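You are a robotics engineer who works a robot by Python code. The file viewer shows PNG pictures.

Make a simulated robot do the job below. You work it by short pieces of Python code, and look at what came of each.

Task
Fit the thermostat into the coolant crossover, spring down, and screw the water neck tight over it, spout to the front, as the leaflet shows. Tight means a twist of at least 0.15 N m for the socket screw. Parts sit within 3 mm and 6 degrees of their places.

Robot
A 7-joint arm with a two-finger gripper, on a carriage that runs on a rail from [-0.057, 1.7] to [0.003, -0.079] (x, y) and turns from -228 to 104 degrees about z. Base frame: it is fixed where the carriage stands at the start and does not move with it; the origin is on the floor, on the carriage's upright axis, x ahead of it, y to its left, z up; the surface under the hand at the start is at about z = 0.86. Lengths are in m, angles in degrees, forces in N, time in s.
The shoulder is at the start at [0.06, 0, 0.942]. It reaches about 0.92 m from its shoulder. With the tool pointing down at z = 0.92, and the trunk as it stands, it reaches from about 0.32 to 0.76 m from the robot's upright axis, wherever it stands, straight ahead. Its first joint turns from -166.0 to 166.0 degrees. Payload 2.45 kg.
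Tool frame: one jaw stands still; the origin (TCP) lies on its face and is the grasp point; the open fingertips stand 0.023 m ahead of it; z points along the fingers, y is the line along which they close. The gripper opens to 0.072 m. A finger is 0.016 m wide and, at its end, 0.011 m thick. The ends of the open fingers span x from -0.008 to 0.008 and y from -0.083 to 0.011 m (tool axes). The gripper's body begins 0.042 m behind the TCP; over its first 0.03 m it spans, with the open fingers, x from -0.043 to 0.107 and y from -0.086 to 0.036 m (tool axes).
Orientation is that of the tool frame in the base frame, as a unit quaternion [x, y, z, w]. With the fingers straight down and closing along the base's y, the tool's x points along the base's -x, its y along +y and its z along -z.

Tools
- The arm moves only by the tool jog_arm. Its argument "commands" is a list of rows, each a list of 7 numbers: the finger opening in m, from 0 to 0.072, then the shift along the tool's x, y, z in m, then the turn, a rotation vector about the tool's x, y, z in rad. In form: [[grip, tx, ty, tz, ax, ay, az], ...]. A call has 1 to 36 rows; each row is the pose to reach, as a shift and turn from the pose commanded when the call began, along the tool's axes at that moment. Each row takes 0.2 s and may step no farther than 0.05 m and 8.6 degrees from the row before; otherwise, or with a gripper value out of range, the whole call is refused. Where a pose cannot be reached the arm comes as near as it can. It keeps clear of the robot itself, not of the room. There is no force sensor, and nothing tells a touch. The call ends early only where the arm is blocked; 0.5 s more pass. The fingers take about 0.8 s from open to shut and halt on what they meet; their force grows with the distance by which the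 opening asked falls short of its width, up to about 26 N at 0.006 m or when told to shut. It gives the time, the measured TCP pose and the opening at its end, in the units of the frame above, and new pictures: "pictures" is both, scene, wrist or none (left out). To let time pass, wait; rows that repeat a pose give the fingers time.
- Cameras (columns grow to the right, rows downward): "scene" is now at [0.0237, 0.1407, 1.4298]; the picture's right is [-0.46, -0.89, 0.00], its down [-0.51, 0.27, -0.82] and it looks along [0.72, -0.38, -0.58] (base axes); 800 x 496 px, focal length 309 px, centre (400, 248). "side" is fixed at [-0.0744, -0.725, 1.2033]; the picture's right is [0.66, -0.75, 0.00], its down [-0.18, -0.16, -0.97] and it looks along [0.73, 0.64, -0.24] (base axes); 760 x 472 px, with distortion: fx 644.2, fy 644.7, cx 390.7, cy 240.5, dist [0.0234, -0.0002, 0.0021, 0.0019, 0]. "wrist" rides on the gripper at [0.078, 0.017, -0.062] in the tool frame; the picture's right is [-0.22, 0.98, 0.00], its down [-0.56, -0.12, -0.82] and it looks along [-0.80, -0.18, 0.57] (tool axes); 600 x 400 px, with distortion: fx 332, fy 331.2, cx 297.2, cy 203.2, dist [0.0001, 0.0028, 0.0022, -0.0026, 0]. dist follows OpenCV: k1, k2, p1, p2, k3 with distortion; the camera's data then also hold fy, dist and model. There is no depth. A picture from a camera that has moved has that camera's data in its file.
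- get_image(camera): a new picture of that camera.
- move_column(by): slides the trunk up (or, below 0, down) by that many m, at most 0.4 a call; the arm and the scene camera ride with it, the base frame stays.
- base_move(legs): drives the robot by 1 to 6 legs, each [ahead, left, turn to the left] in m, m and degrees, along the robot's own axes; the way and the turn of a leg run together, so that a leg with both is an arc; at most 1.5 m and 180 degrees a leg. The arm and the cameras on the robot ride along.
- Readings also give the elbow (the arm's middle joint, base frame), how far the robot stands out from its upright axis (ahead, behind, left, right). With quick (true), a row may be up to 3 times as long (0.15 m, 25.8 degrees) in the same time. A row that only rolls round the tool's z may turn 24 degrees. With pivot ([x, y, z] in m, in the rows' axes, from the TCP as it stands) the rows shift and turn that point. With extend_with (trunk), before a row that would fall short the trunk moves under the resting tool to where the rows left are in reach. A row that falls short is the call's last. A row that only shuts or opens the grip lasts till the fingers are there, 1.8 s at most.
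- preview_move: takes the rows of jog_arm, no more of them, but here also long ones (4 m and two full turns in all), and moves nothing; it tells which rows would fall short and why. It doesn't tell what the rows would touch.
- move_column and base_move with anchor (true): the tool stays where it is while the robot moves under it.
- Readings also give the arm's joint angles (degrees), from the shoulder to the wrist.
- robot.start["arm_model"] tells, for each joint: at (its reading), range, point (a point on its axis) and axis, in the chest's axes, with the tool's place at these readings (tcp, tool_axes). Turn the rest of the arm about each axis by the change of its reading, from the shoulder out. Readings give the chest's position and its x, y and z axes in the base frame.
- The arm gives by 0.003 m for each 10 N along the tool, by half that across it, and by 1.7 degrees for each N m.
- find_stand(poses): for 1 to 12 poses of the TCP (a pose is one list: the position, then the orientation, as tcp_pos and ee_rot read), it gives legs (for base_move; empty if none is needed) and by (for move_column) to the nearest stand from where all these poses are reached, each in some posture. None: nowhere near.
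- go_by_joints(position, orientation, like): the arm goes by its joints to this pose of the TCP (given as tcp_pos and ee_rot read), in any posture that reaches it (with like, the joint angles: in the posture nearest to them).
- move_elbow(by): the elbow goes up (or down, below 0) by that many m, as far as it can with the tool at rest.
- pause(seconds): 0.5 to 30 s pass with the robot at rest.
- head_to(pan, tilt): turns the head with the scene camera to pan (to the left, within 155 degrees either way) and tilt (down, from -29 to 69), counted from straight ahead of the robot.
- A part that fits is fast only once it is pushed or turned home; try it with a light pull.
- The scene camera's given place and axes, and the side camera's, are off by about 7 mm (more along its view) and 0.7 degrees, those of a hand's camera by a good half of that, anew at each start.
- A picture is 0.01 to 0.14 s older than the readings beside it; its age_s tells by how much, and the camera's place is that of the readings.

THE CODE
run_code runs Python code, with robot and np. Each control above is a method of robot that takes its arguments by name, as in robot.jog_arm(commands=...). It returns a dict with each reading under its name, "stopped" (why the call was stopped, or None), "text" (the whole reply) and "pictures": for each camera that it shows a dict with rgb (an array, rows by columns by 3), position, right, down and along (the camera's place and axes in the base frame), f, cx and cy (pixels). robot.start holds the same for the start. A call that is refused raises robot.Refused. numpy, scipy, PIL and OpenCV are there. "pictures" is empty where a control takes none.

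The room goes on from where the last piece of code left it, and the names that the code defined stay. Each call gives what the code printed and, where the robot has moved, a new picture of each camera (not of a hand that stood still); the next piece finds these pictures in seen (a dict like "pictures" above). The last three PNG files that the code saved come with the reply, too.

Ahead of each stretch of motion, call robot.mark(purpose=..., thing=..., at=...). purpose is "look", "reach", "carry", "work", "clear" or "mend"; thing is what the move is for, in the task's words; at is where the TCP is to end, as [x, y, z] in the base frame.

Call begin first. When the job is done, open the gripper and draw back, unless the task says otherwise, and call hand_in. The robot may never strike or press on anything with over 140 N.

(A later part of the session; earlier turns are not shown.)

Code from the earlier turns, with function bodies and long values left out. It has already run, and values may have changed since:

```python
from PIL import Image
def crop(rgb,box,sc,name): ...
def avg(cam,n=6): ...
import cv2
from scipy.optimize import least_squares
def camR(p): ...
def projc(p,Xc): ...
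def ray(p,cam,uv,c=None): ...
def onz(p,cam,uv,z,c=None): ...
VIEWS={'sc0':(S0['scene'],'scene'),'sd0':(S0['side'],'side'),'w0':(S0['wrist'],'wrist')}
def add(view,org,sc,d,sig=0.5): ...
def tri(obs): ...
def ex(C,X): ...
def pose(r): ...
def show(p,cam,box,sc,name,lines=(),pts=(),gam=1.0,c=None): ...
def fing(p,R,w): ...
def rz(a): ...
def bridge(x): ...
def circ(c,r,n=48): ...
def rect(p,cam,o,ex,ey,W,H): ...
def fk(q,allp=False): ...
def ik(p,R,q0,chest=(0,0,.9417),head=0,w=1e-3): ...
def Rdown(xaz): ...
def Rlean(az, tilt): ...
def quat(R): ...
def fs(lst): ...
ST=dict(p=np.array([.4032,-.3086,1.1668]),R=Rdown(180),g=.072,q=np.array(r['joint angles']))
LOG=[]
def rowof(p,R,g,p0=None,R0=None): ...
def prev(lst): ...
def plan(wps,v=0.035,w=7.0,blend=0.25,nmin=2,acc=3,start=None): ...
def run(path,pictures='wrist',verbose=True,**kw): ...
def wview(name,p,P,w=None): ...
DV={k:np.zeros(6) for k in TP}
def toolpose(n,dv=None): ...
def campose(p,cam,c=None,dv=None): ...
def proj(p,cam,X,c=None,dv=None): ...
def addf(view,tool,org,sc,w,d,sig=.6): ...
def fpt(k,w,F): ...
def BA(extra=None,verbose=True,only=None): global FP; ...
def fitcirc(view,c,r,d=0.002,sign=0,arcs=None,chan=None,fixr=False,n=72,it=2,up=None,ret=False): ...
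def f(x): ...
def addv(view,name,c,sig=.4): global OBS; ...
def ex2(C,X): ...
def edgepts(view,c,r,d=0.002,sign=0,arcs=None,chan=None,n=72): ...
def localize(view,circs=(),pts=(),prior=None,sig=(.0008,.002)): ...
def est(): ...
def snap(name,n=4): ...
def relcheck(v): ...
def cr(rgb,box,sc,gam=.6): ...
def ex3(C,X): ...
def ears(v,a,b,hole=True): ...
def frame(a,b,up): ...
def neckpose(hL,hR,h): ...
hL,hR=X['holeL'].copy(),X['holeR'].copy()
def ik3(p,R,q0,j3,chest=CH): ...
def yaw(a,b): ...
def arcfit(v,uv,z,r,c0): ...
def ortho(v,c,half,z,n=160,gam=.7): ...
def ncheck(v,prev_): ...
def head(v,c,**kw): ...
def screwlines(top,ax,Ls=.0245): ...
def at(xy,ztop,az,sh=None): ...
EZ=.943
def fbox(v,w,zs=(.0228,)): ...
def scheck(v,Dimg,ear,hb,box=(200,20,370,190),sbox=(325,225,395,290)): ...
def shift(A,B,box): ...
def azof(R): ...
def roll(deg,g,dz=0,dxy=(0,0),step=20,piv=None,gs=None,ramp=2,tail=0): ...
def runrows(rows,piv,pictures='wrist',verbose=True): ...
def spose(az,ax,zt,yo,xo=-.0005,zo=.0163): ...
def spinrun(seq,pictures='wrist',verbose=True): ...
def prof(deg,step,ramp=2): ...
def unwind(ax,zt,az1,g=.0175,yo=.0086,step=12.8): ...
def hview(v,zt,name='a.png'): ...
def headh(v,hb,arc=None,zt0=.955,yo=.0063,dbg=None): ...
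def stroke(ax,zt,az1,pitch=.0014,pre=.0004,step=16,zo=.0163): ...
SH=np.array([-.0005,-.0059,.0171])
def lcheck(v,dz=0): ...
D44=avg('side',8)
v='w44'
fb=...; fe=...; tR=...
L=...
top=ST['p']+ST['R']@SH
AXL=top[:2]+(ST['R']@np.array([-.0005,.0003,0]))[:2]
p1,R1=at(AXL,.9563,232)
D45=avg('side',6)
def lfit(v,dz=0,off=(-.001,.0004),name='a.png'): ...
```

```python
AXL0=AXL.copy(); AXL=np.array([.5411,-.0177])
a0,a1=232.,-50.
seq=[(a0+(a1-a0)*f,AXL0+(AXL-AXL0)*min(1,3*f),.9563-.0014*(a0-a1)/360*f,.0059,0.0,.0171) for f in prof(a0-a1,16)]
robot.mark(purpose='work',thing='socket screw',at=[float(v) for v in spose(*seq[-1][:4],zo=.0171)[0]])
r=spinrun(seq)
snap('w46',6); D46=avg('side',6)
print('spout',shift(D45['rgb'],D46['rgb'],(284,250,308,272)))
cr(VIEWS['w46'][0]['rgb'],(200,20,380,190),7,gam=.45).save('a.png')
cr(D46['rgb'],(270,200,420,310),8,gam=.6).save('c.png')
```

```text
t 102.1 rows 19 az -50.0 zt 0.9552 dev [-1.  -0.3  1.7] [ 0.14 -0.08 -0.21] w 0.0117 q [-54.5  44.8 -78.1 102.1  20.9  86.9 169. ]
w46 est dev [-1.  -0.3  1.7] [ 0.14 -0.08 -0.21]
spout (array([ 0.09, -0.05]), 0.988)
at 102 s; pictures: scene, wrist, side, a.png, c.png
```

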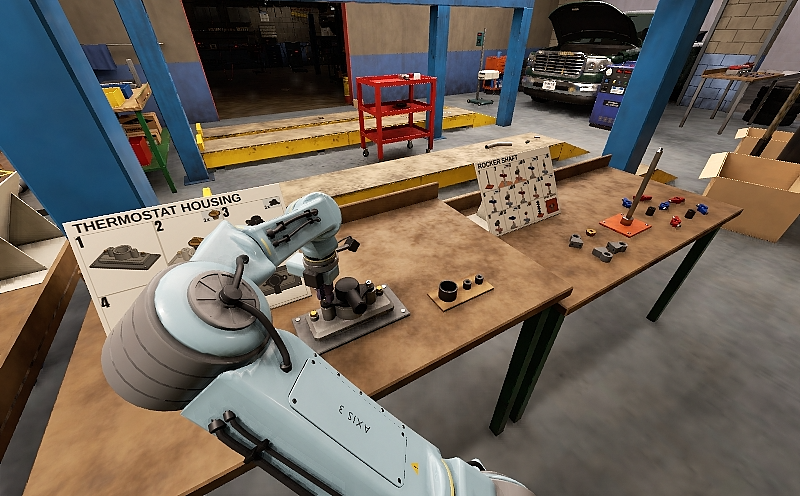

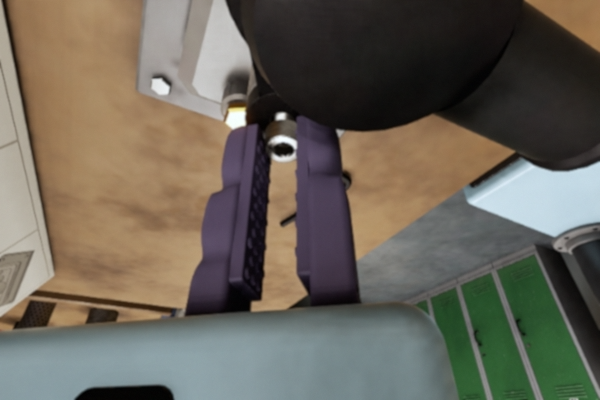

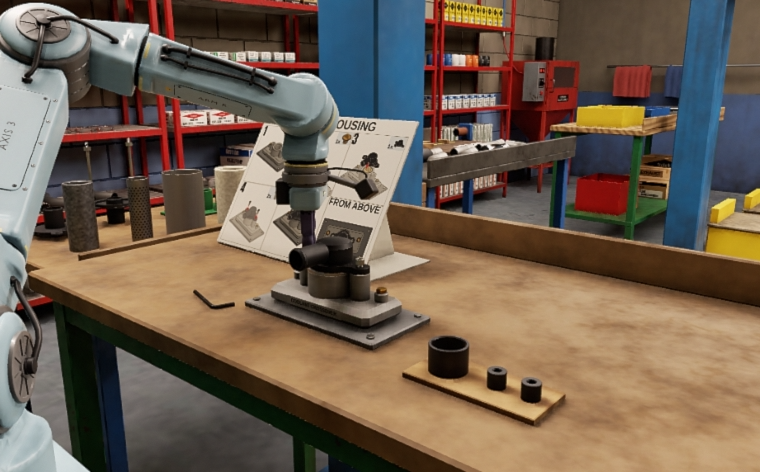

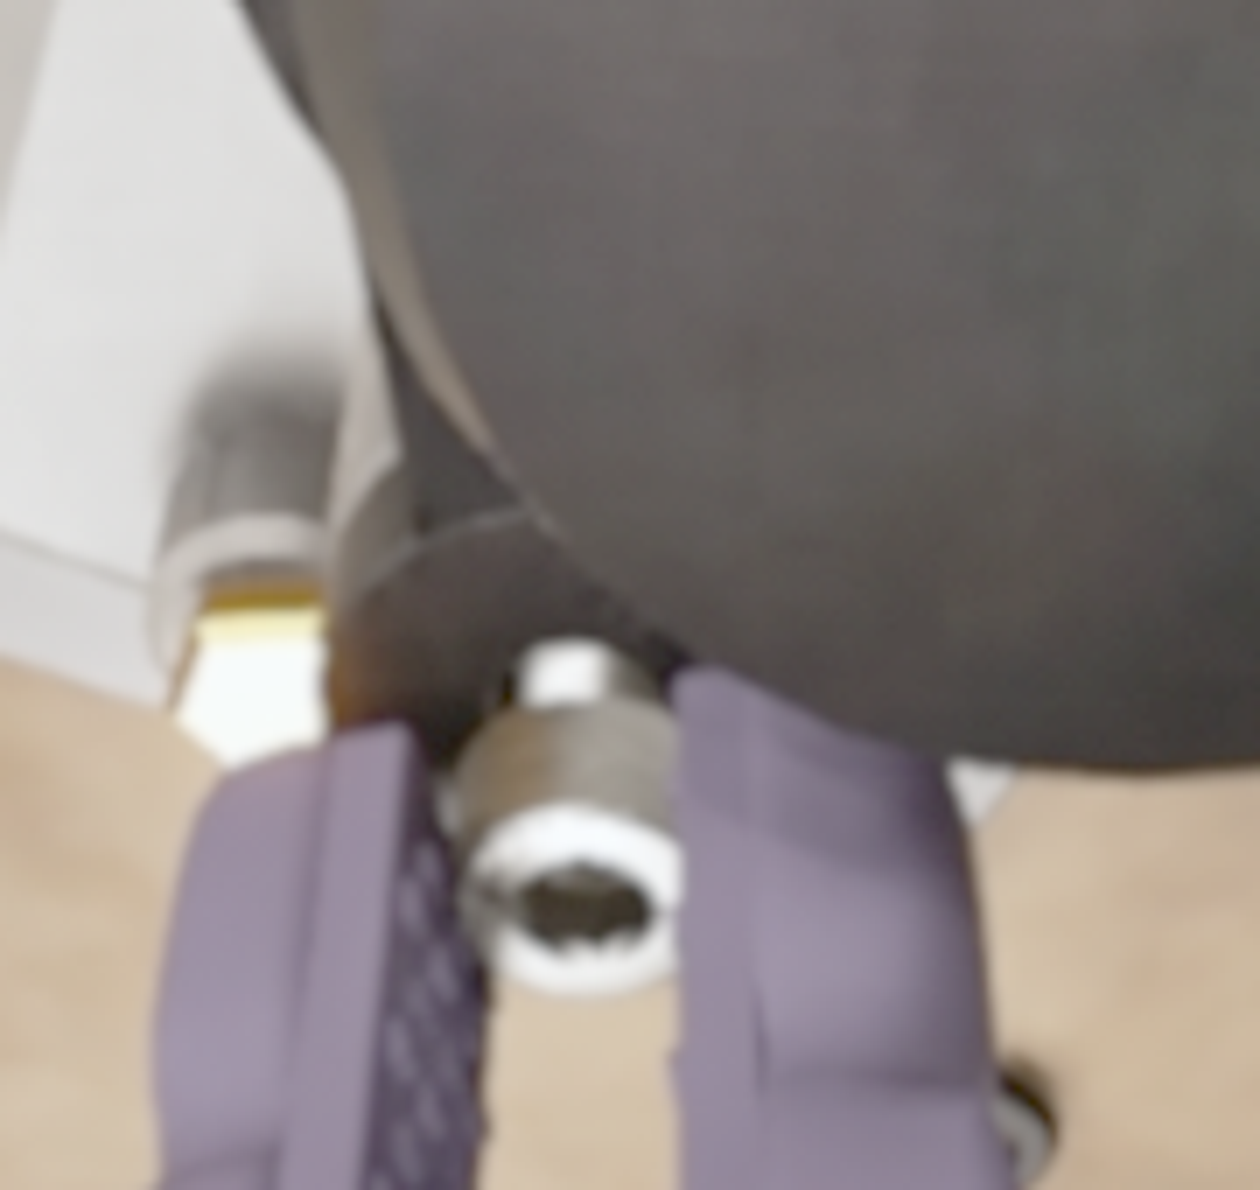

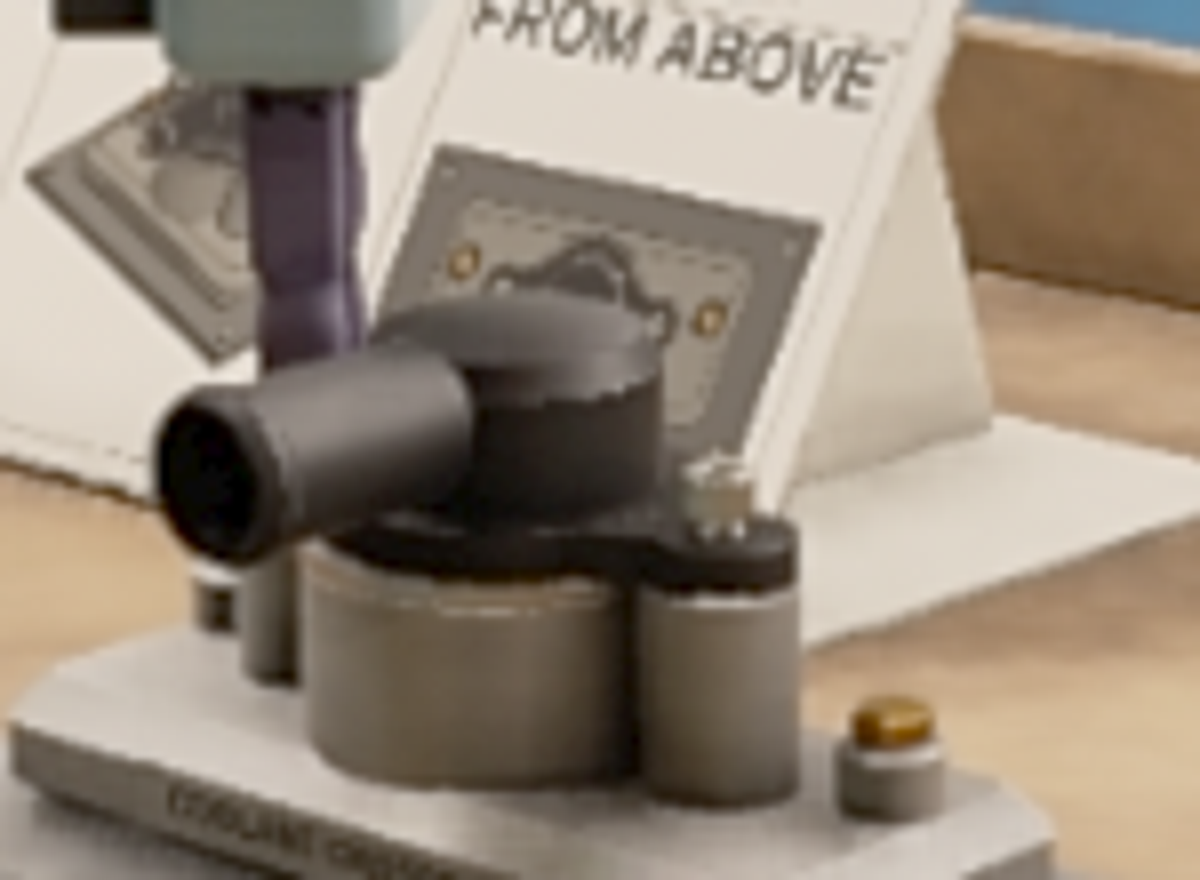

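```python
for l in LOG[-22:]:
    print(l['t'],round(azof(l['cmd'][1]),1),np.round(l['cmd'][0],4),l['w'],l['q'])
print(ST['r']['text'])
print([ (j['range']) for j in robot.start['arm_model']['joints']] if 'joints' in robot.start['arm_model'] else robot.start['arm_model'])
```

```text
49.6 146.0 [ 0.4839 -0.4062  0.9097] 0.0224 [ 23.4  35.4 -22.2  93.8  -1.2  63.3 -34.3]
50.5 146.0 [ 0.4827 -0.4074  0.9086] 0.012 [ 23.5  35.4 -22.2  94.1  -1.1  62.9 -34.4]
51.8 146.0 [ 0.4827 -0.4074  0.9386] 0.012 [ 23.3  33.2 -22.8  91.9  -3.9  67.9 -35.1]
57.3 -38.0 [ 0.5424 -0.1266  0.9885] 0.012 [  19.    22.2   17.2   99.6  -26.7   69.5 -160.1]
58.7 -38.0 [ 0.5426 -0.1266  0.979 ] 0.012 [  19.1   23.1   17.1  100.4  -26.4   67.6 -159.4]
59.6 -38.0 [ 0.5415 -0.1264  0.9765] 0.012 [  19.1   22.9   17.1  100.9  -26.2   67.1 -159.1]
60.3 -38.0 [ 0.5412 -0.1268  0.974 ] 0.012 [  19.1   23.    17.1  101.3  -26.1   66.5 -158.8]
60.9 -38.0 [ 0.5412 -0.1268  0.9718] 0.012 [  19.1   23.1   17.1  101.3  -26.1   66.4 -158.8]
63.7 162.0 [ 0.5462 -0.1158  0.9718] 0.012 [ -6.9  23.6 -15.9 100.4 -10.6  66.9 -12.1]
66.6 -28.0 [ 0.5423 -0.1277  0.9715] 0.012 [-38.5  39.4 -69.2 101.2  17.   80.7 142.6]
73.5 -35.0 [ 0.5403 -0.1292  0.9725] 0.0172 [  20.8   23.3   19.   101.3  -27.2   66.6 -161.5]
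79.5 -42.0 [ 0.541  -0.1269  0.9708] 0.0118 [-40.1  42.3 -73.5 101.4  19.1  83.8 152.7]
80.9 -42.0 [ 0.5388 -0.1293  0.9773] 0.0201 [-40.1  41.5 -73.8 101.3  18.1  84.2 152.1]
86.5 125.0 [ 0.5008 -0.3767  0.9272] 0.022 [ 19.8  33.6 -21.9  93.7  -3.4  65.3  -9.1]
87.8 125.0 [ 0.4979 -0.3774  0.9134] 0.022 [ 20.1  34.2 -21.6  95.1  -2.2  62.8  -9. ]
88.6 125.0 [ 0.4979 -0.3777  0.9129] 0.0117 [ 20.3  34.3 -21.6  95.   -2.1  62.8  -9.1]
90.2 125.0 [ 0.4979 -0.3777  0.9429] 0.0117 [ 19.8  32.1 -22.2  93.2  -4.8  67.5  -9.6]
94.4 -128.0 [ 0.5371 -0.0136  0.9893] 0.0117 [ -2.5  21.3   6.5 100.2 -21.9  69.  -60.8]
95.6 -128.0 [ 0.5376 -0.0148  0.9828] 0.0117 [ -2.3  21.8   6.4 100.7 -21.5  67.8 -60.6]
96.6 -128.0 [ 0.5355 -0.0144  0.9798] 0.0117 [ -2.3  21.5   6.5 101.6 -21.3  67.  -60.3]
97.9 -128.0 [ 0.5355 -0.0138  0.9734] 0.0117 [ -2.4  22.    6.4 101.9 -21.2  66.1 -59.7]
102.1 -50.0 [ 0.5369 -0.0219  0.9723] 0.0117 [-54.5  44.8 -78.1 102.1  20.9  86.9 169. ]
time_s: 102.1
tcp_pos: [0.5366, -0.0232, 0.9733]
ee_rot: [0.906, -0.424, 0.0, -0.002]
width: 0.0117
joint angles: [-54.5, 44.8, -78.1, 102.1, 20.9, 86.9, 169.0]
elbow: [0.2628, 0.1402, 1.2231]
joints allow a turn about the tool's z of: [70.0, -360.0]
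trunk travel left (down, up): [-0.425, 0.165]
robot x, y, heading: [0.0014, -0.0743, -0.4]
stands out: [0.608, 0.228, 1.989, 0.218]
chest position: [0.0022, -0.0753, 0.9423]
chest axes: [[1.0, -0.0001, 0.0], [0.0001, 1.0, 0.0002], [0.0, -0.0002, 1.0]]
head pan, tilt: [-27.7, 35.2]
{'at': [37.02, 6.95, 2.84, 88.37, -32.11, 102.13, -65.93], 'range': [[-164.0, 164.0], [-84.0, 118.0], [-147.0, 147.0], [2.0, 147.0], [-164.0, 164.0], [-164.0, 164.0], [-172.0, 172.0]], 'point': [[0.06, 0.0, -0.1684], [0.06, 0.0, 0.0], [0.0718, -0.0089, 0.1209], [0.1306, -0.0509, 0.3983], [0.2189, -0.1111, 0.4268], [0.4005, -0.2343, 0.4064], [0.4005, -0.2343, 0.3364]], 'axis': [[0.0, 0.0, -1.0], [0.6021, 0.7984, 0.0], [0.0966, -0.0728, 0.9927], [0.562, 0.8271, 0.006], [0.8239, -0.5592, -0.0925], [0.7906, 0.3532, -0.5002], [0.0, -0.0001, -1.0]], 'slides': [False, False, False, False, False, False, False], 'tcp': [0.4005, -0.2343, 0.2248], 'tool_axes': [[-1.0, 0.0, 0.0], [0.0, 1.0, -0.0001], [0.0, -0.0001, -1.0]]}
at 102 s; pictures: none, as the robot has not moved
```

```python
zt=.957
a0=ST['az']; a1=330.
seq=[(a0,AXL,zt,.0061,0.0,.0171),(a0,AXL,zt,.0063,.0175,.0168),(a0,AXL,zt,.0086,.0175,.0165)]+[(a0+(a1-a0)*f,AXL,zt,.0086,.0175) for f in prof(a1-a0,12.8)]
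print(len(seq))
robot.mark(purpose='work',thing='socket screw',at=[float(v) for v in spose(*seq[-1][:4])[0]])
r=spinrun(seq)
snap('w47',6); D47=avg('side',6)
print('spout',shift(D45['rgb'],D47['rgb'],(284,250,308,272)))
cr(VIEWS['w47'][0]['rgb'],(200,20,380,190),7,gam=.45).save('a.png')
cr(D47['rgb'],(270,200,420,310),8,gam=.6).save('c.png')
```

```text
34
t 109.5 rows 34 az 330.0 zt 0.957 dev [-0.1 -1.1  0. ] [-0.07 -0.2   0.21] w 0.0175 q [   6.9   22.6   16.8  102.1  -25.8   65.9 -155.2]
w47 est dev [-0.1 -1.1  0. ] [-0.07 -0.2   0.21]
spout (array([-0.01,  0.02]), 1.0)
at 109 s; pictures: scene, wrist, side, a.png, c.png
```

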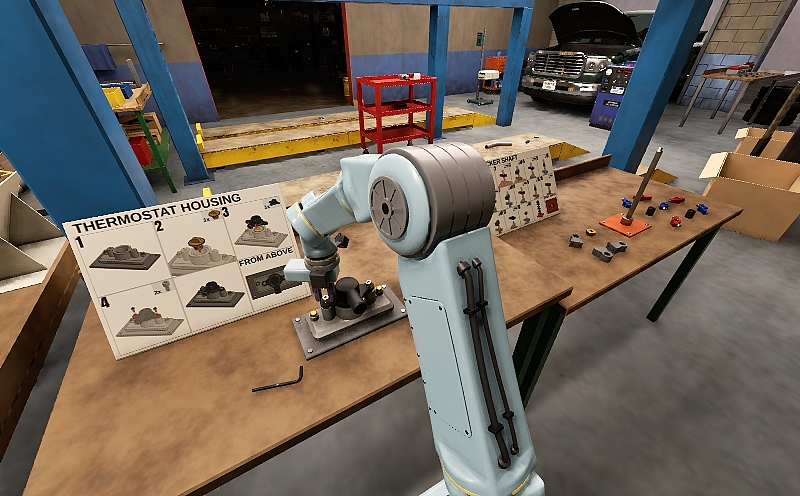

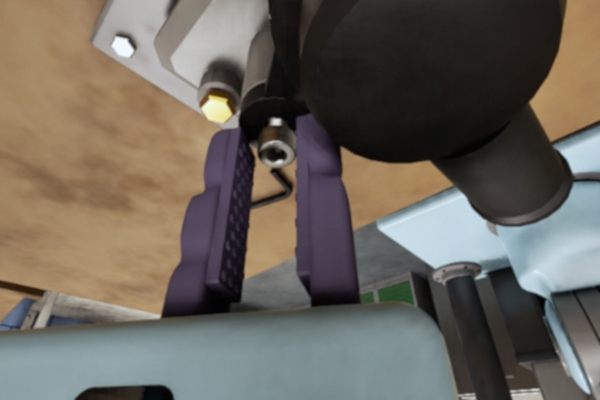

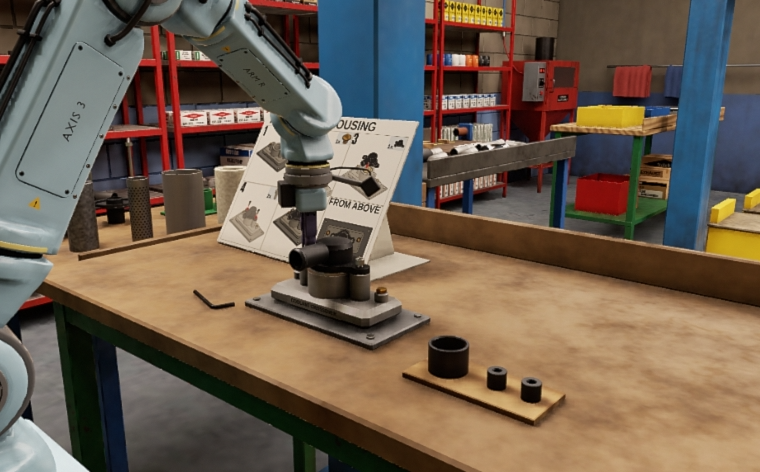

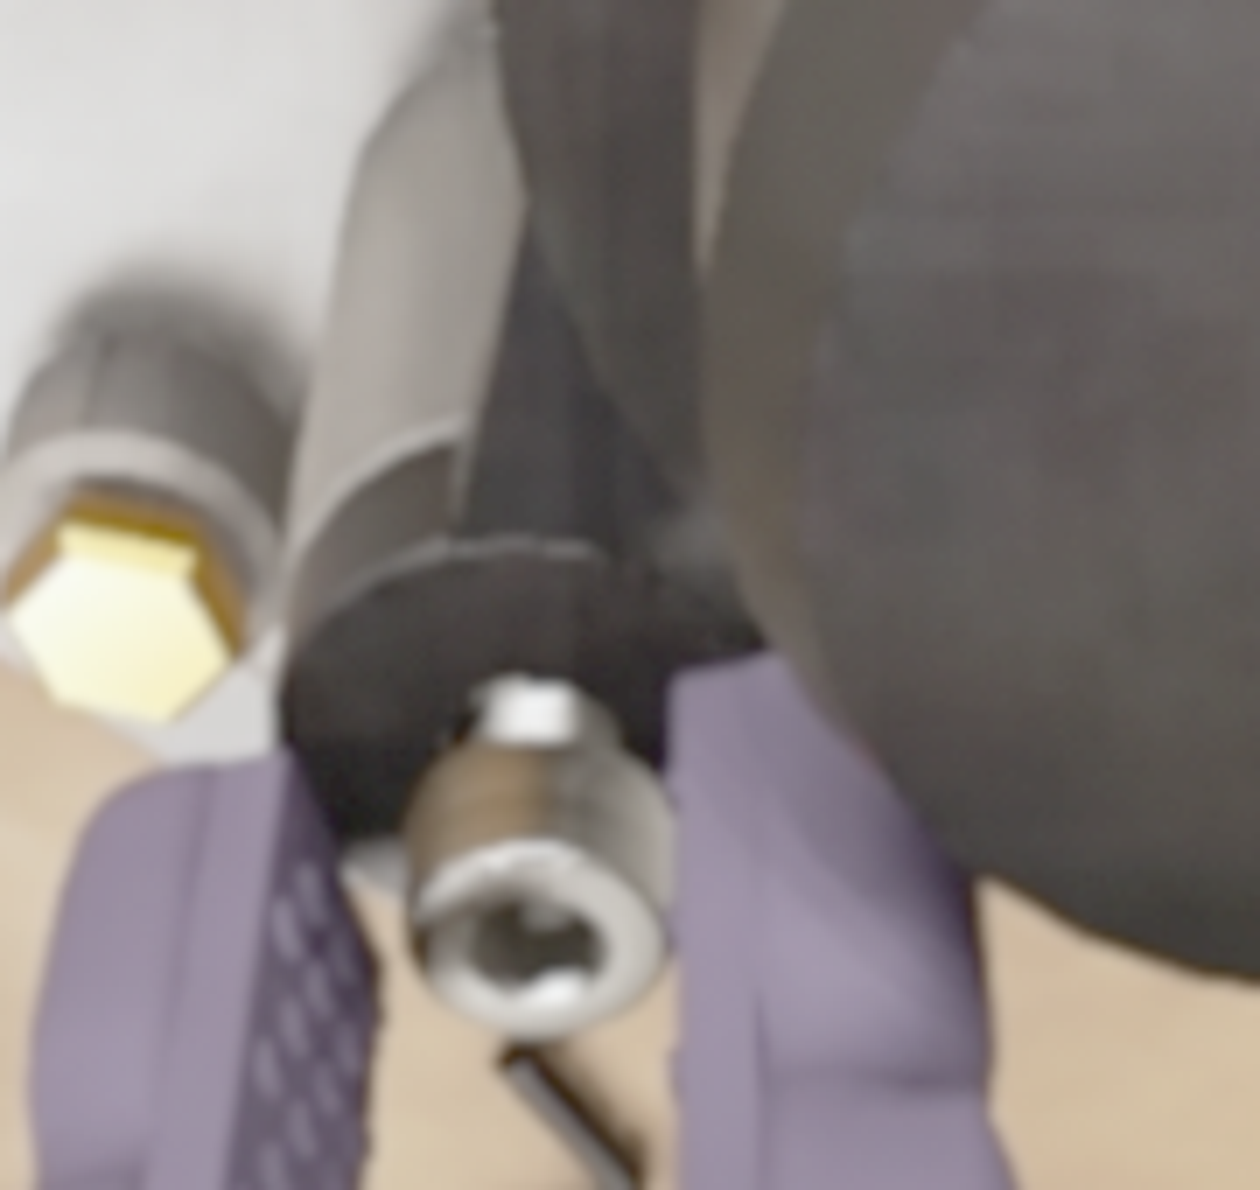

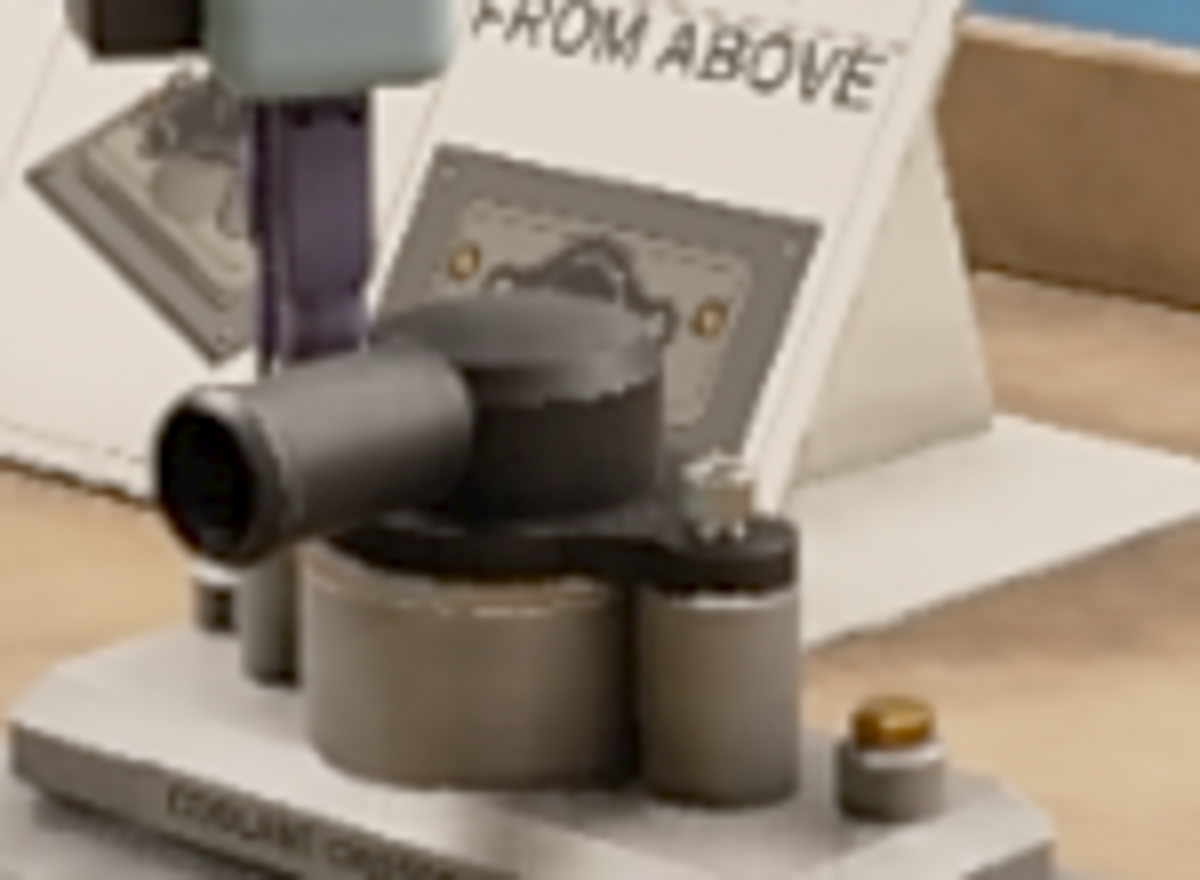

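```python
def earh(v,yo=.0086,dbg=None,zo=.0163,arc=(-45,10)):
    p,cam=VIEWS[v]; tp,tR=toolpose(v); az=azof(tR)
    c=np.r_[hL[:2]+[.0008,0],EZ]
    g_=cv2.cvtColor(p['rgb'],cv2.COLOR_RGB2GRAY)
    for d in (.0025,.0008):
        f=fitcirc(v,c,.0130,d=d,sign=1,arcs=[(az+arc[0],az+arc[1]),(az+10,az+85)],fixr=True,it=1); c=f[0]
    h=tp+tR@[-.0005,-yo,zo]
    g=fitcirc(v,h,.0063,d=.0025,sign=-1,arcs=[(az-50,az+40),(az+140,az+220)],fixr=True); g=fitcirc(v,g[0],.0063,d=.001,sign=-1,arcs=[(az-50,az+40),(az+140,az+220)],fixr=True)
    t,_=campose(p,cam); d=g[0]-t; ex=tR[:,0].copy(); ex[2]=0
    k=((c-t)@ex)/(d@ex); H=t+k*d
    if dbg: show(p,cam,(220,50,350,190),7,dbg,[circ(c,.0130),circ(g[0],.0063)],gam=.6)
    return round(H[2],4),np.round(tR.T@(H-tp)*1e3,1),np.round(c,4),f[2],g[2]
print(earh('w47',dbg='a.png',arc=(-10,10)))
```

```text
(np.float64(0.9582), array([ 0.2, -8. , 15.1]), array([ 0.5419, -0.0189,  0.943 ]), np.float64(0.059), np.float64(0.222))
at 109 s; pictures: a.png
```

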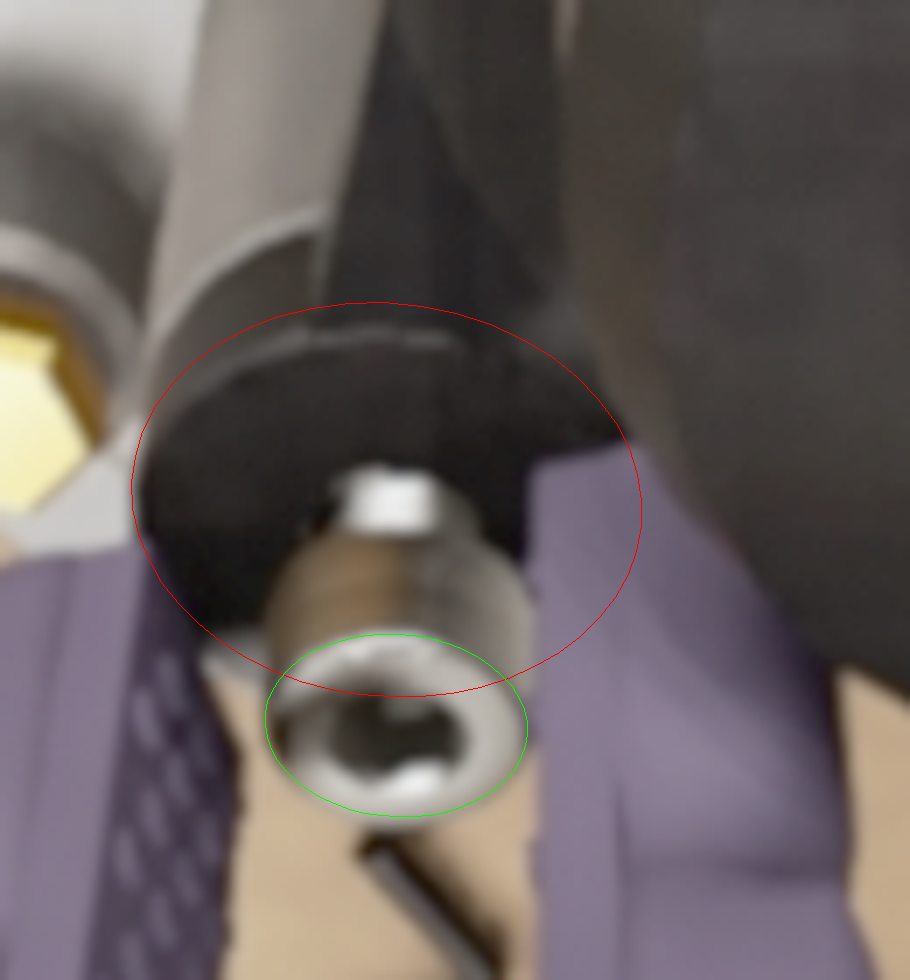

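```python
def hrel(va,vb):
    A=VIEWS[va][0]['rgb']; B=VIEWS[vb][0]['rgb']
    s1,c1=shift(A,B,(240,72,290,108)); s2,c2=shift(A,B,(256,134,294,168))
    p,cam=VIEWS[vb]; tp,tR=toolpose(vb); h=tp+tR@[0,-.008,.016]
    k=(proj(p,cam,h+[0,0,.001])-proj(p,cam,h))[0]
    return 'ear',s1,c1,'head',s2,c2,'dz mm',round((s2[1]-s1[1])/k[1],2)
seq=stroke(AXL,.957,-30.)
robot.mark(purpose='work',thing='socket screw',at=[float(v) for v in spose(*seq[-1][:4])[0]])
r=spinrun(seq)
snap('w48',4)
if not r['stopped']:
    r=spinrun(unwind(AXL,.9558,330.))
    snap('w49',6); D49=avg('side',4)
    print(hrel('w47','w49'),'spout',shift(D45['rgb'],D49['rgb'],(284,250,308,272)))
    im=Image.new('RGB',(1260,700)); im.paste(cr(VIEWS['w48'][0]['rgb'],(230,80,320,180),7,gam=.45),(0,0)); im.paste(cr(VIEWS['w49'][0]['rgb'],(230,80,320,180),7,gam=.45),(630,0)); im.save('a.png')
```

```text
t 115.2 rows 26 az -30.0 zt 0.9552 dev [-0.2 -1.1  0.4] [-0.18 -0.13 -0.3 ] w 0.0118 q [-53.3  42.8 -74.9 102.   19.7  83.9 152.2]
w48 est dev [-0.2 -1.1  0.4] [-0.18 -0.13 -0.3 ]
t 122.9 rows 33 az 330.0 zt 0.9558 dev [-0.8 -0.8  0. ] [ 0.04 -0.11  0.01] w 0.0181 q [   7.1   22.7   17.1  102.2  -25.7   65.8 -154.8]
w49 est dev [-0.8 -0.8  0. ] [ 0.04 -0.11  0.01]
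('ear', array([-0.73, -0.42]), 0.997, 'head', array([-0.54, -2.41]), 0.977, 'dz mm', np.float64(-0.91)) spout (array([-0.03, -0.01]), 0.998)
at 123 s; pictures: scene, wrist, side, a.png
```

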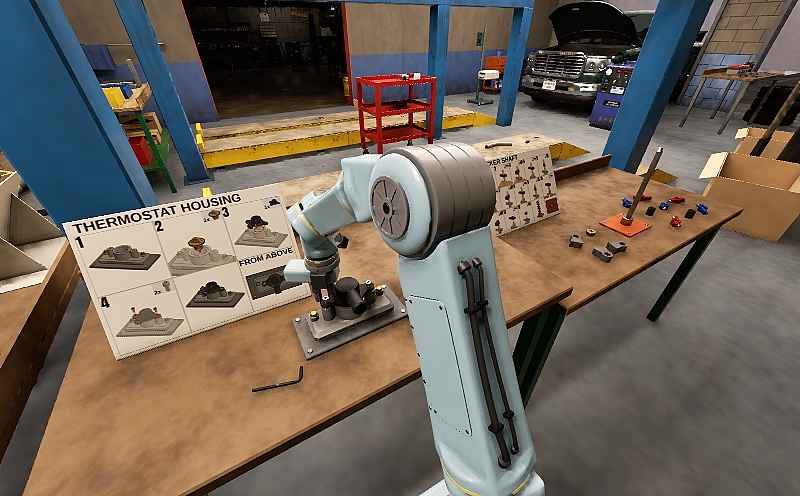

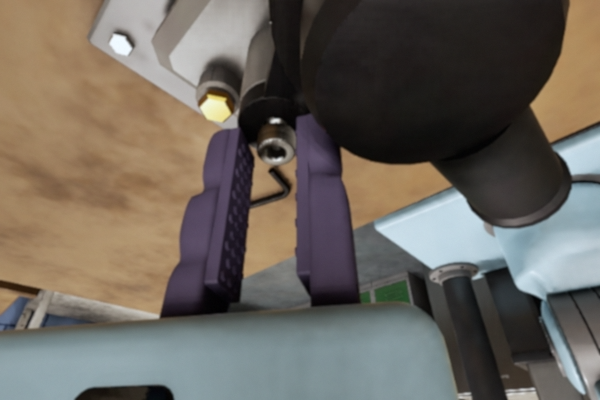

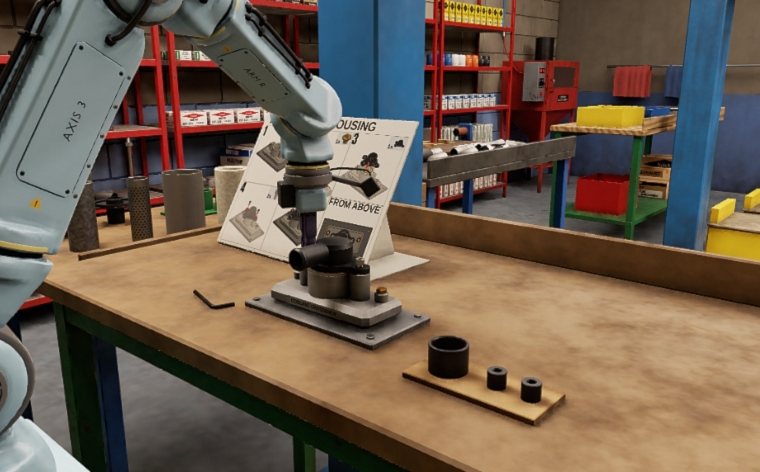

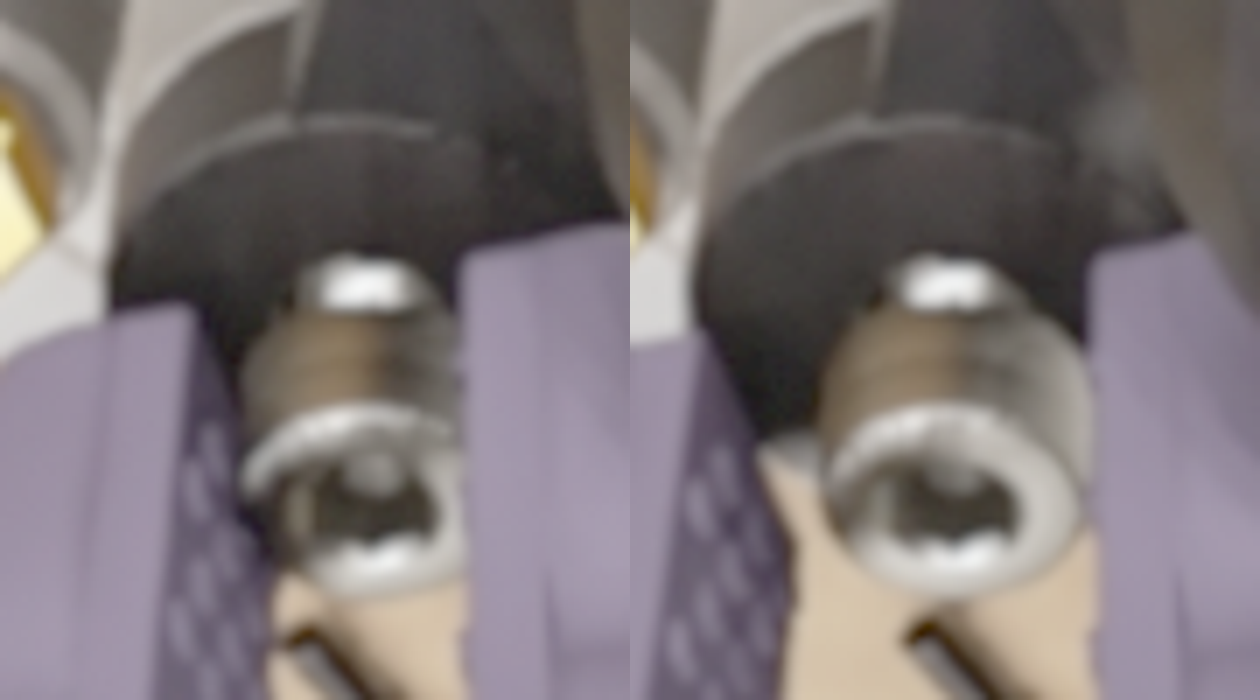

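```python
def cyc(ax,zt,va,vb,vref,a0=330.,a1=-30.,zo=.0163):
    seq=stroke(ax,zt,a1,zo=zo)
    robot.mark(purpose='work',thing='socket screw',at=[float(v) for v in spose(*seq[-1][:4],zo=zo)[0]])
    r=spinrun(seq); snap(va,4)
    if r['stopped']: return False
    z2=zt-.00125*(a0-a1)/360
    r=spinrun([s+(zo,) for s in unwind(ax,z2,a0)]); snap(vb,6)
    print(hrel(vref,vb))
    return not r['stopped']
ok=cyc(AXL,.9558,'w50','w51','w49')
if ok: ok=cyc(AXL,.9545,'w52','w53','w51')
print(hrel('w47','w53'))
im=Image.new('RGB',(1260,700)); im.paste(cr(VIEWS['w51'][0]['rgb'],(230,80,320,180),7,gam=.45),(0,0)); im.paste(cr(VIEWS['w53'][0]['rgb'],(230,80,320,180),7,gam=.45),(630,0)); im.save('a.png')
```

```text
t 128.7 rows 26 az -30.0 zt 0.954 dev [-0.9 -0.5  1.4] [-0.07 -0.2  -0.14] w 0.0118 q [-53.1  42.1 -74.  102.1  19.3  83.2 152.9]
w50 est dev [-0.9 -0.5  1.4] [-0.07 -0.2  -0.14]
t 136.0 rows 33 az 330.0 zt 0.9546 dev [-1.1 -0.4  0.3] [-0.18 -0.04  0.01] w 0.0177 q [   7.5   22.8   17.9  102.3  -26.4   65.9 -154.2]
w51 est dev [-1.1 -0.4  0.3] [-0.18 -0.04  0.01]
('ear', array([-0.66,  1.13]), 0.997, 'head', array([ 0.08, -0.93]), 0.98, 'dz mm', np.float64(-0.94))
t 141.8 rows 26 az -30.0 zt 0.9527 dev [-0.7 -0.3  0.3] [ 0.02 -0.1  -0.4 ] w 0.012 q [-53.1  42.5 -74.1 102.2  19.7  83.3 152.8]
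w52 est dev [-0.7 -0.3  0.3] [ 0.02 -0.1  -0.4 ]
t 149.1 rows 33 az 330.0 zt 0.9533 dev [-1.  -0.4  0.7] [-0.09  0.1   0.13] w 0.0176 q [   7.4   22.9   17.6  102.3  -26.2   65.8 -154.5]
w53 est dev [-1.  -0.4  0.7] [-0.09  0.1   0.13]
('ear', array([-1.33,  3.08]), 0.996, 'head', array([-0.98,  0.85]), 0.987, 'dz mm', np.float64(-1.02))
('ear', array([-2.78,  3.83]), 0.992, 'head', array([-1.32, -2.54]), 0.932, 'dz mm', np.float64(-2.91))
at 149 s; pictures: scene, wrist, side, a.png
```

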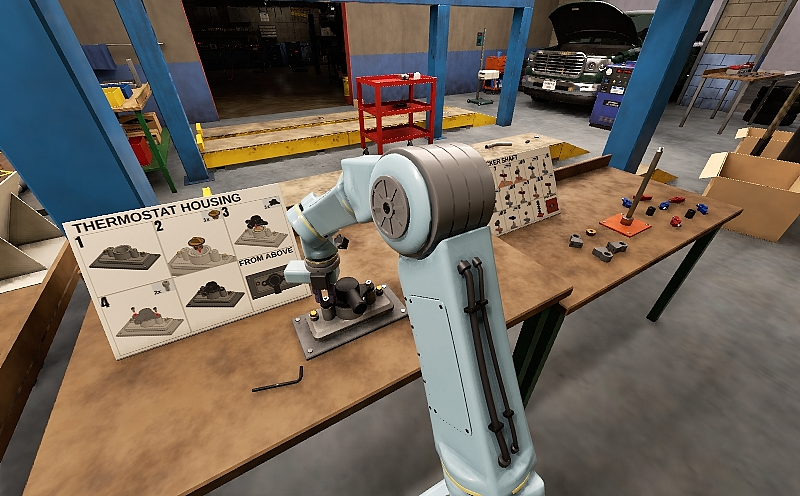

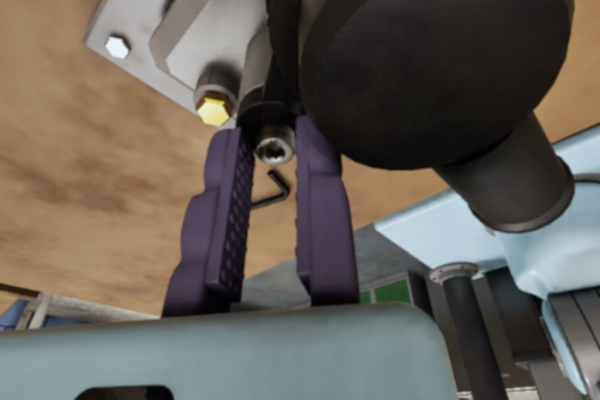

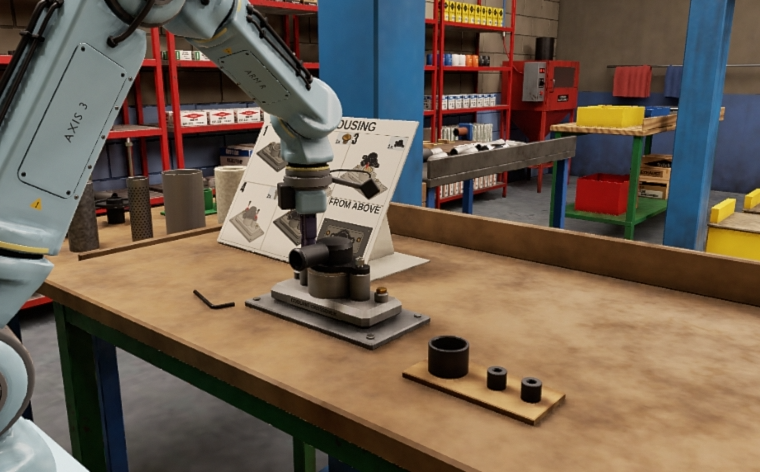

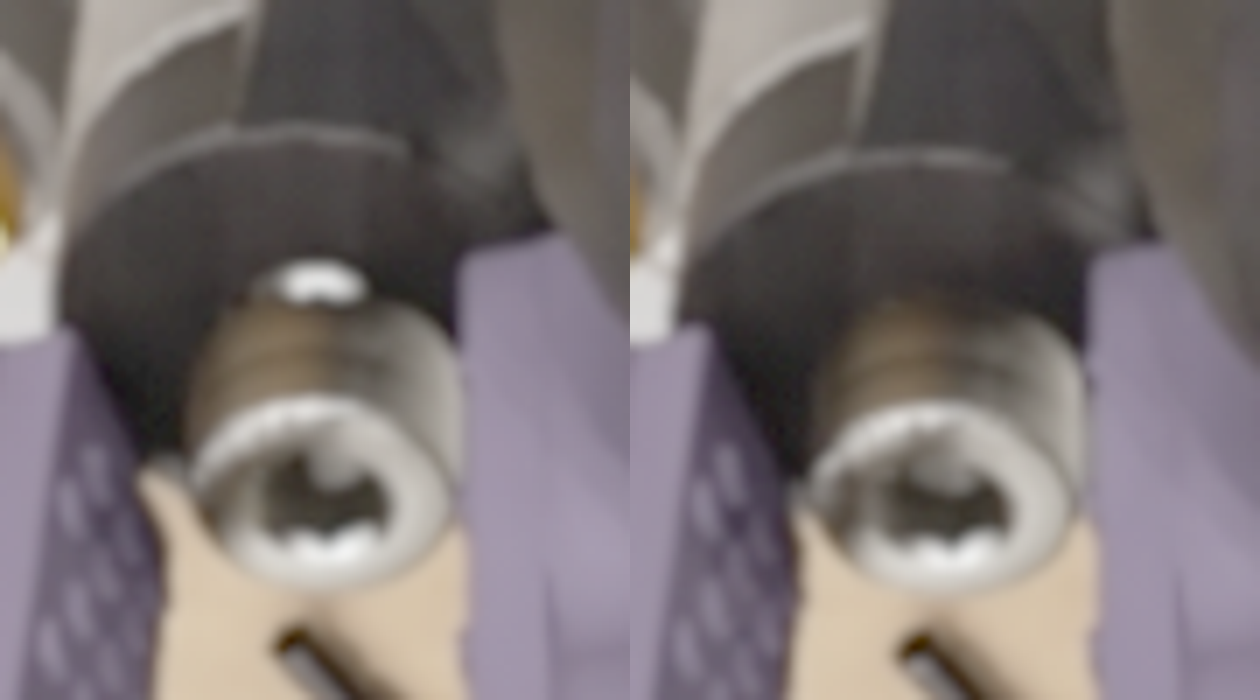

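```python
zt=.9533
seq=stroke(AXL,zt,-30.,pitch=.00125,pre=.0003,zo=.0166)
robot.mark(purpose='work',thing='socket screw',at=[float(v) for v in spose(*seq[-1][:4],zo=.0166)[0]])
r=spinrun(seq); snap('w54',10); D54=avg('side',8)
last=seq[-1]
Image.fromarray(VIEWS['w54'][0]['rgb']).resize((1200,800),Image.BICUBIC).save('b.png')
im=Image.new('RGB',(1260,700)); im.paste(cr(VIEWS['w52'][0]['rgb'],(230,80,320,180),7,gam=.45),(0,0)); im.paste(cr(VIEWS['w54'][0]['rgb'],(230,80,320,180),7,gam=.45),(630,0)); im.save('a.png')
```

```text
t 154.9 rows 26 az -30.0 zt 0.9518 dev [-0.8 -0.3 -0.3] [0.29 0.14 0.09] w 0.0116 q [-52.3  41.7 -72.5 102.2  19.2  82.5 153.3]
w54 est dev [-0.8 -0.3 -0.3] [0.29 0.14 0.09]
at 155 s; pictures: scene, wrist, side, b.png, a.png
```

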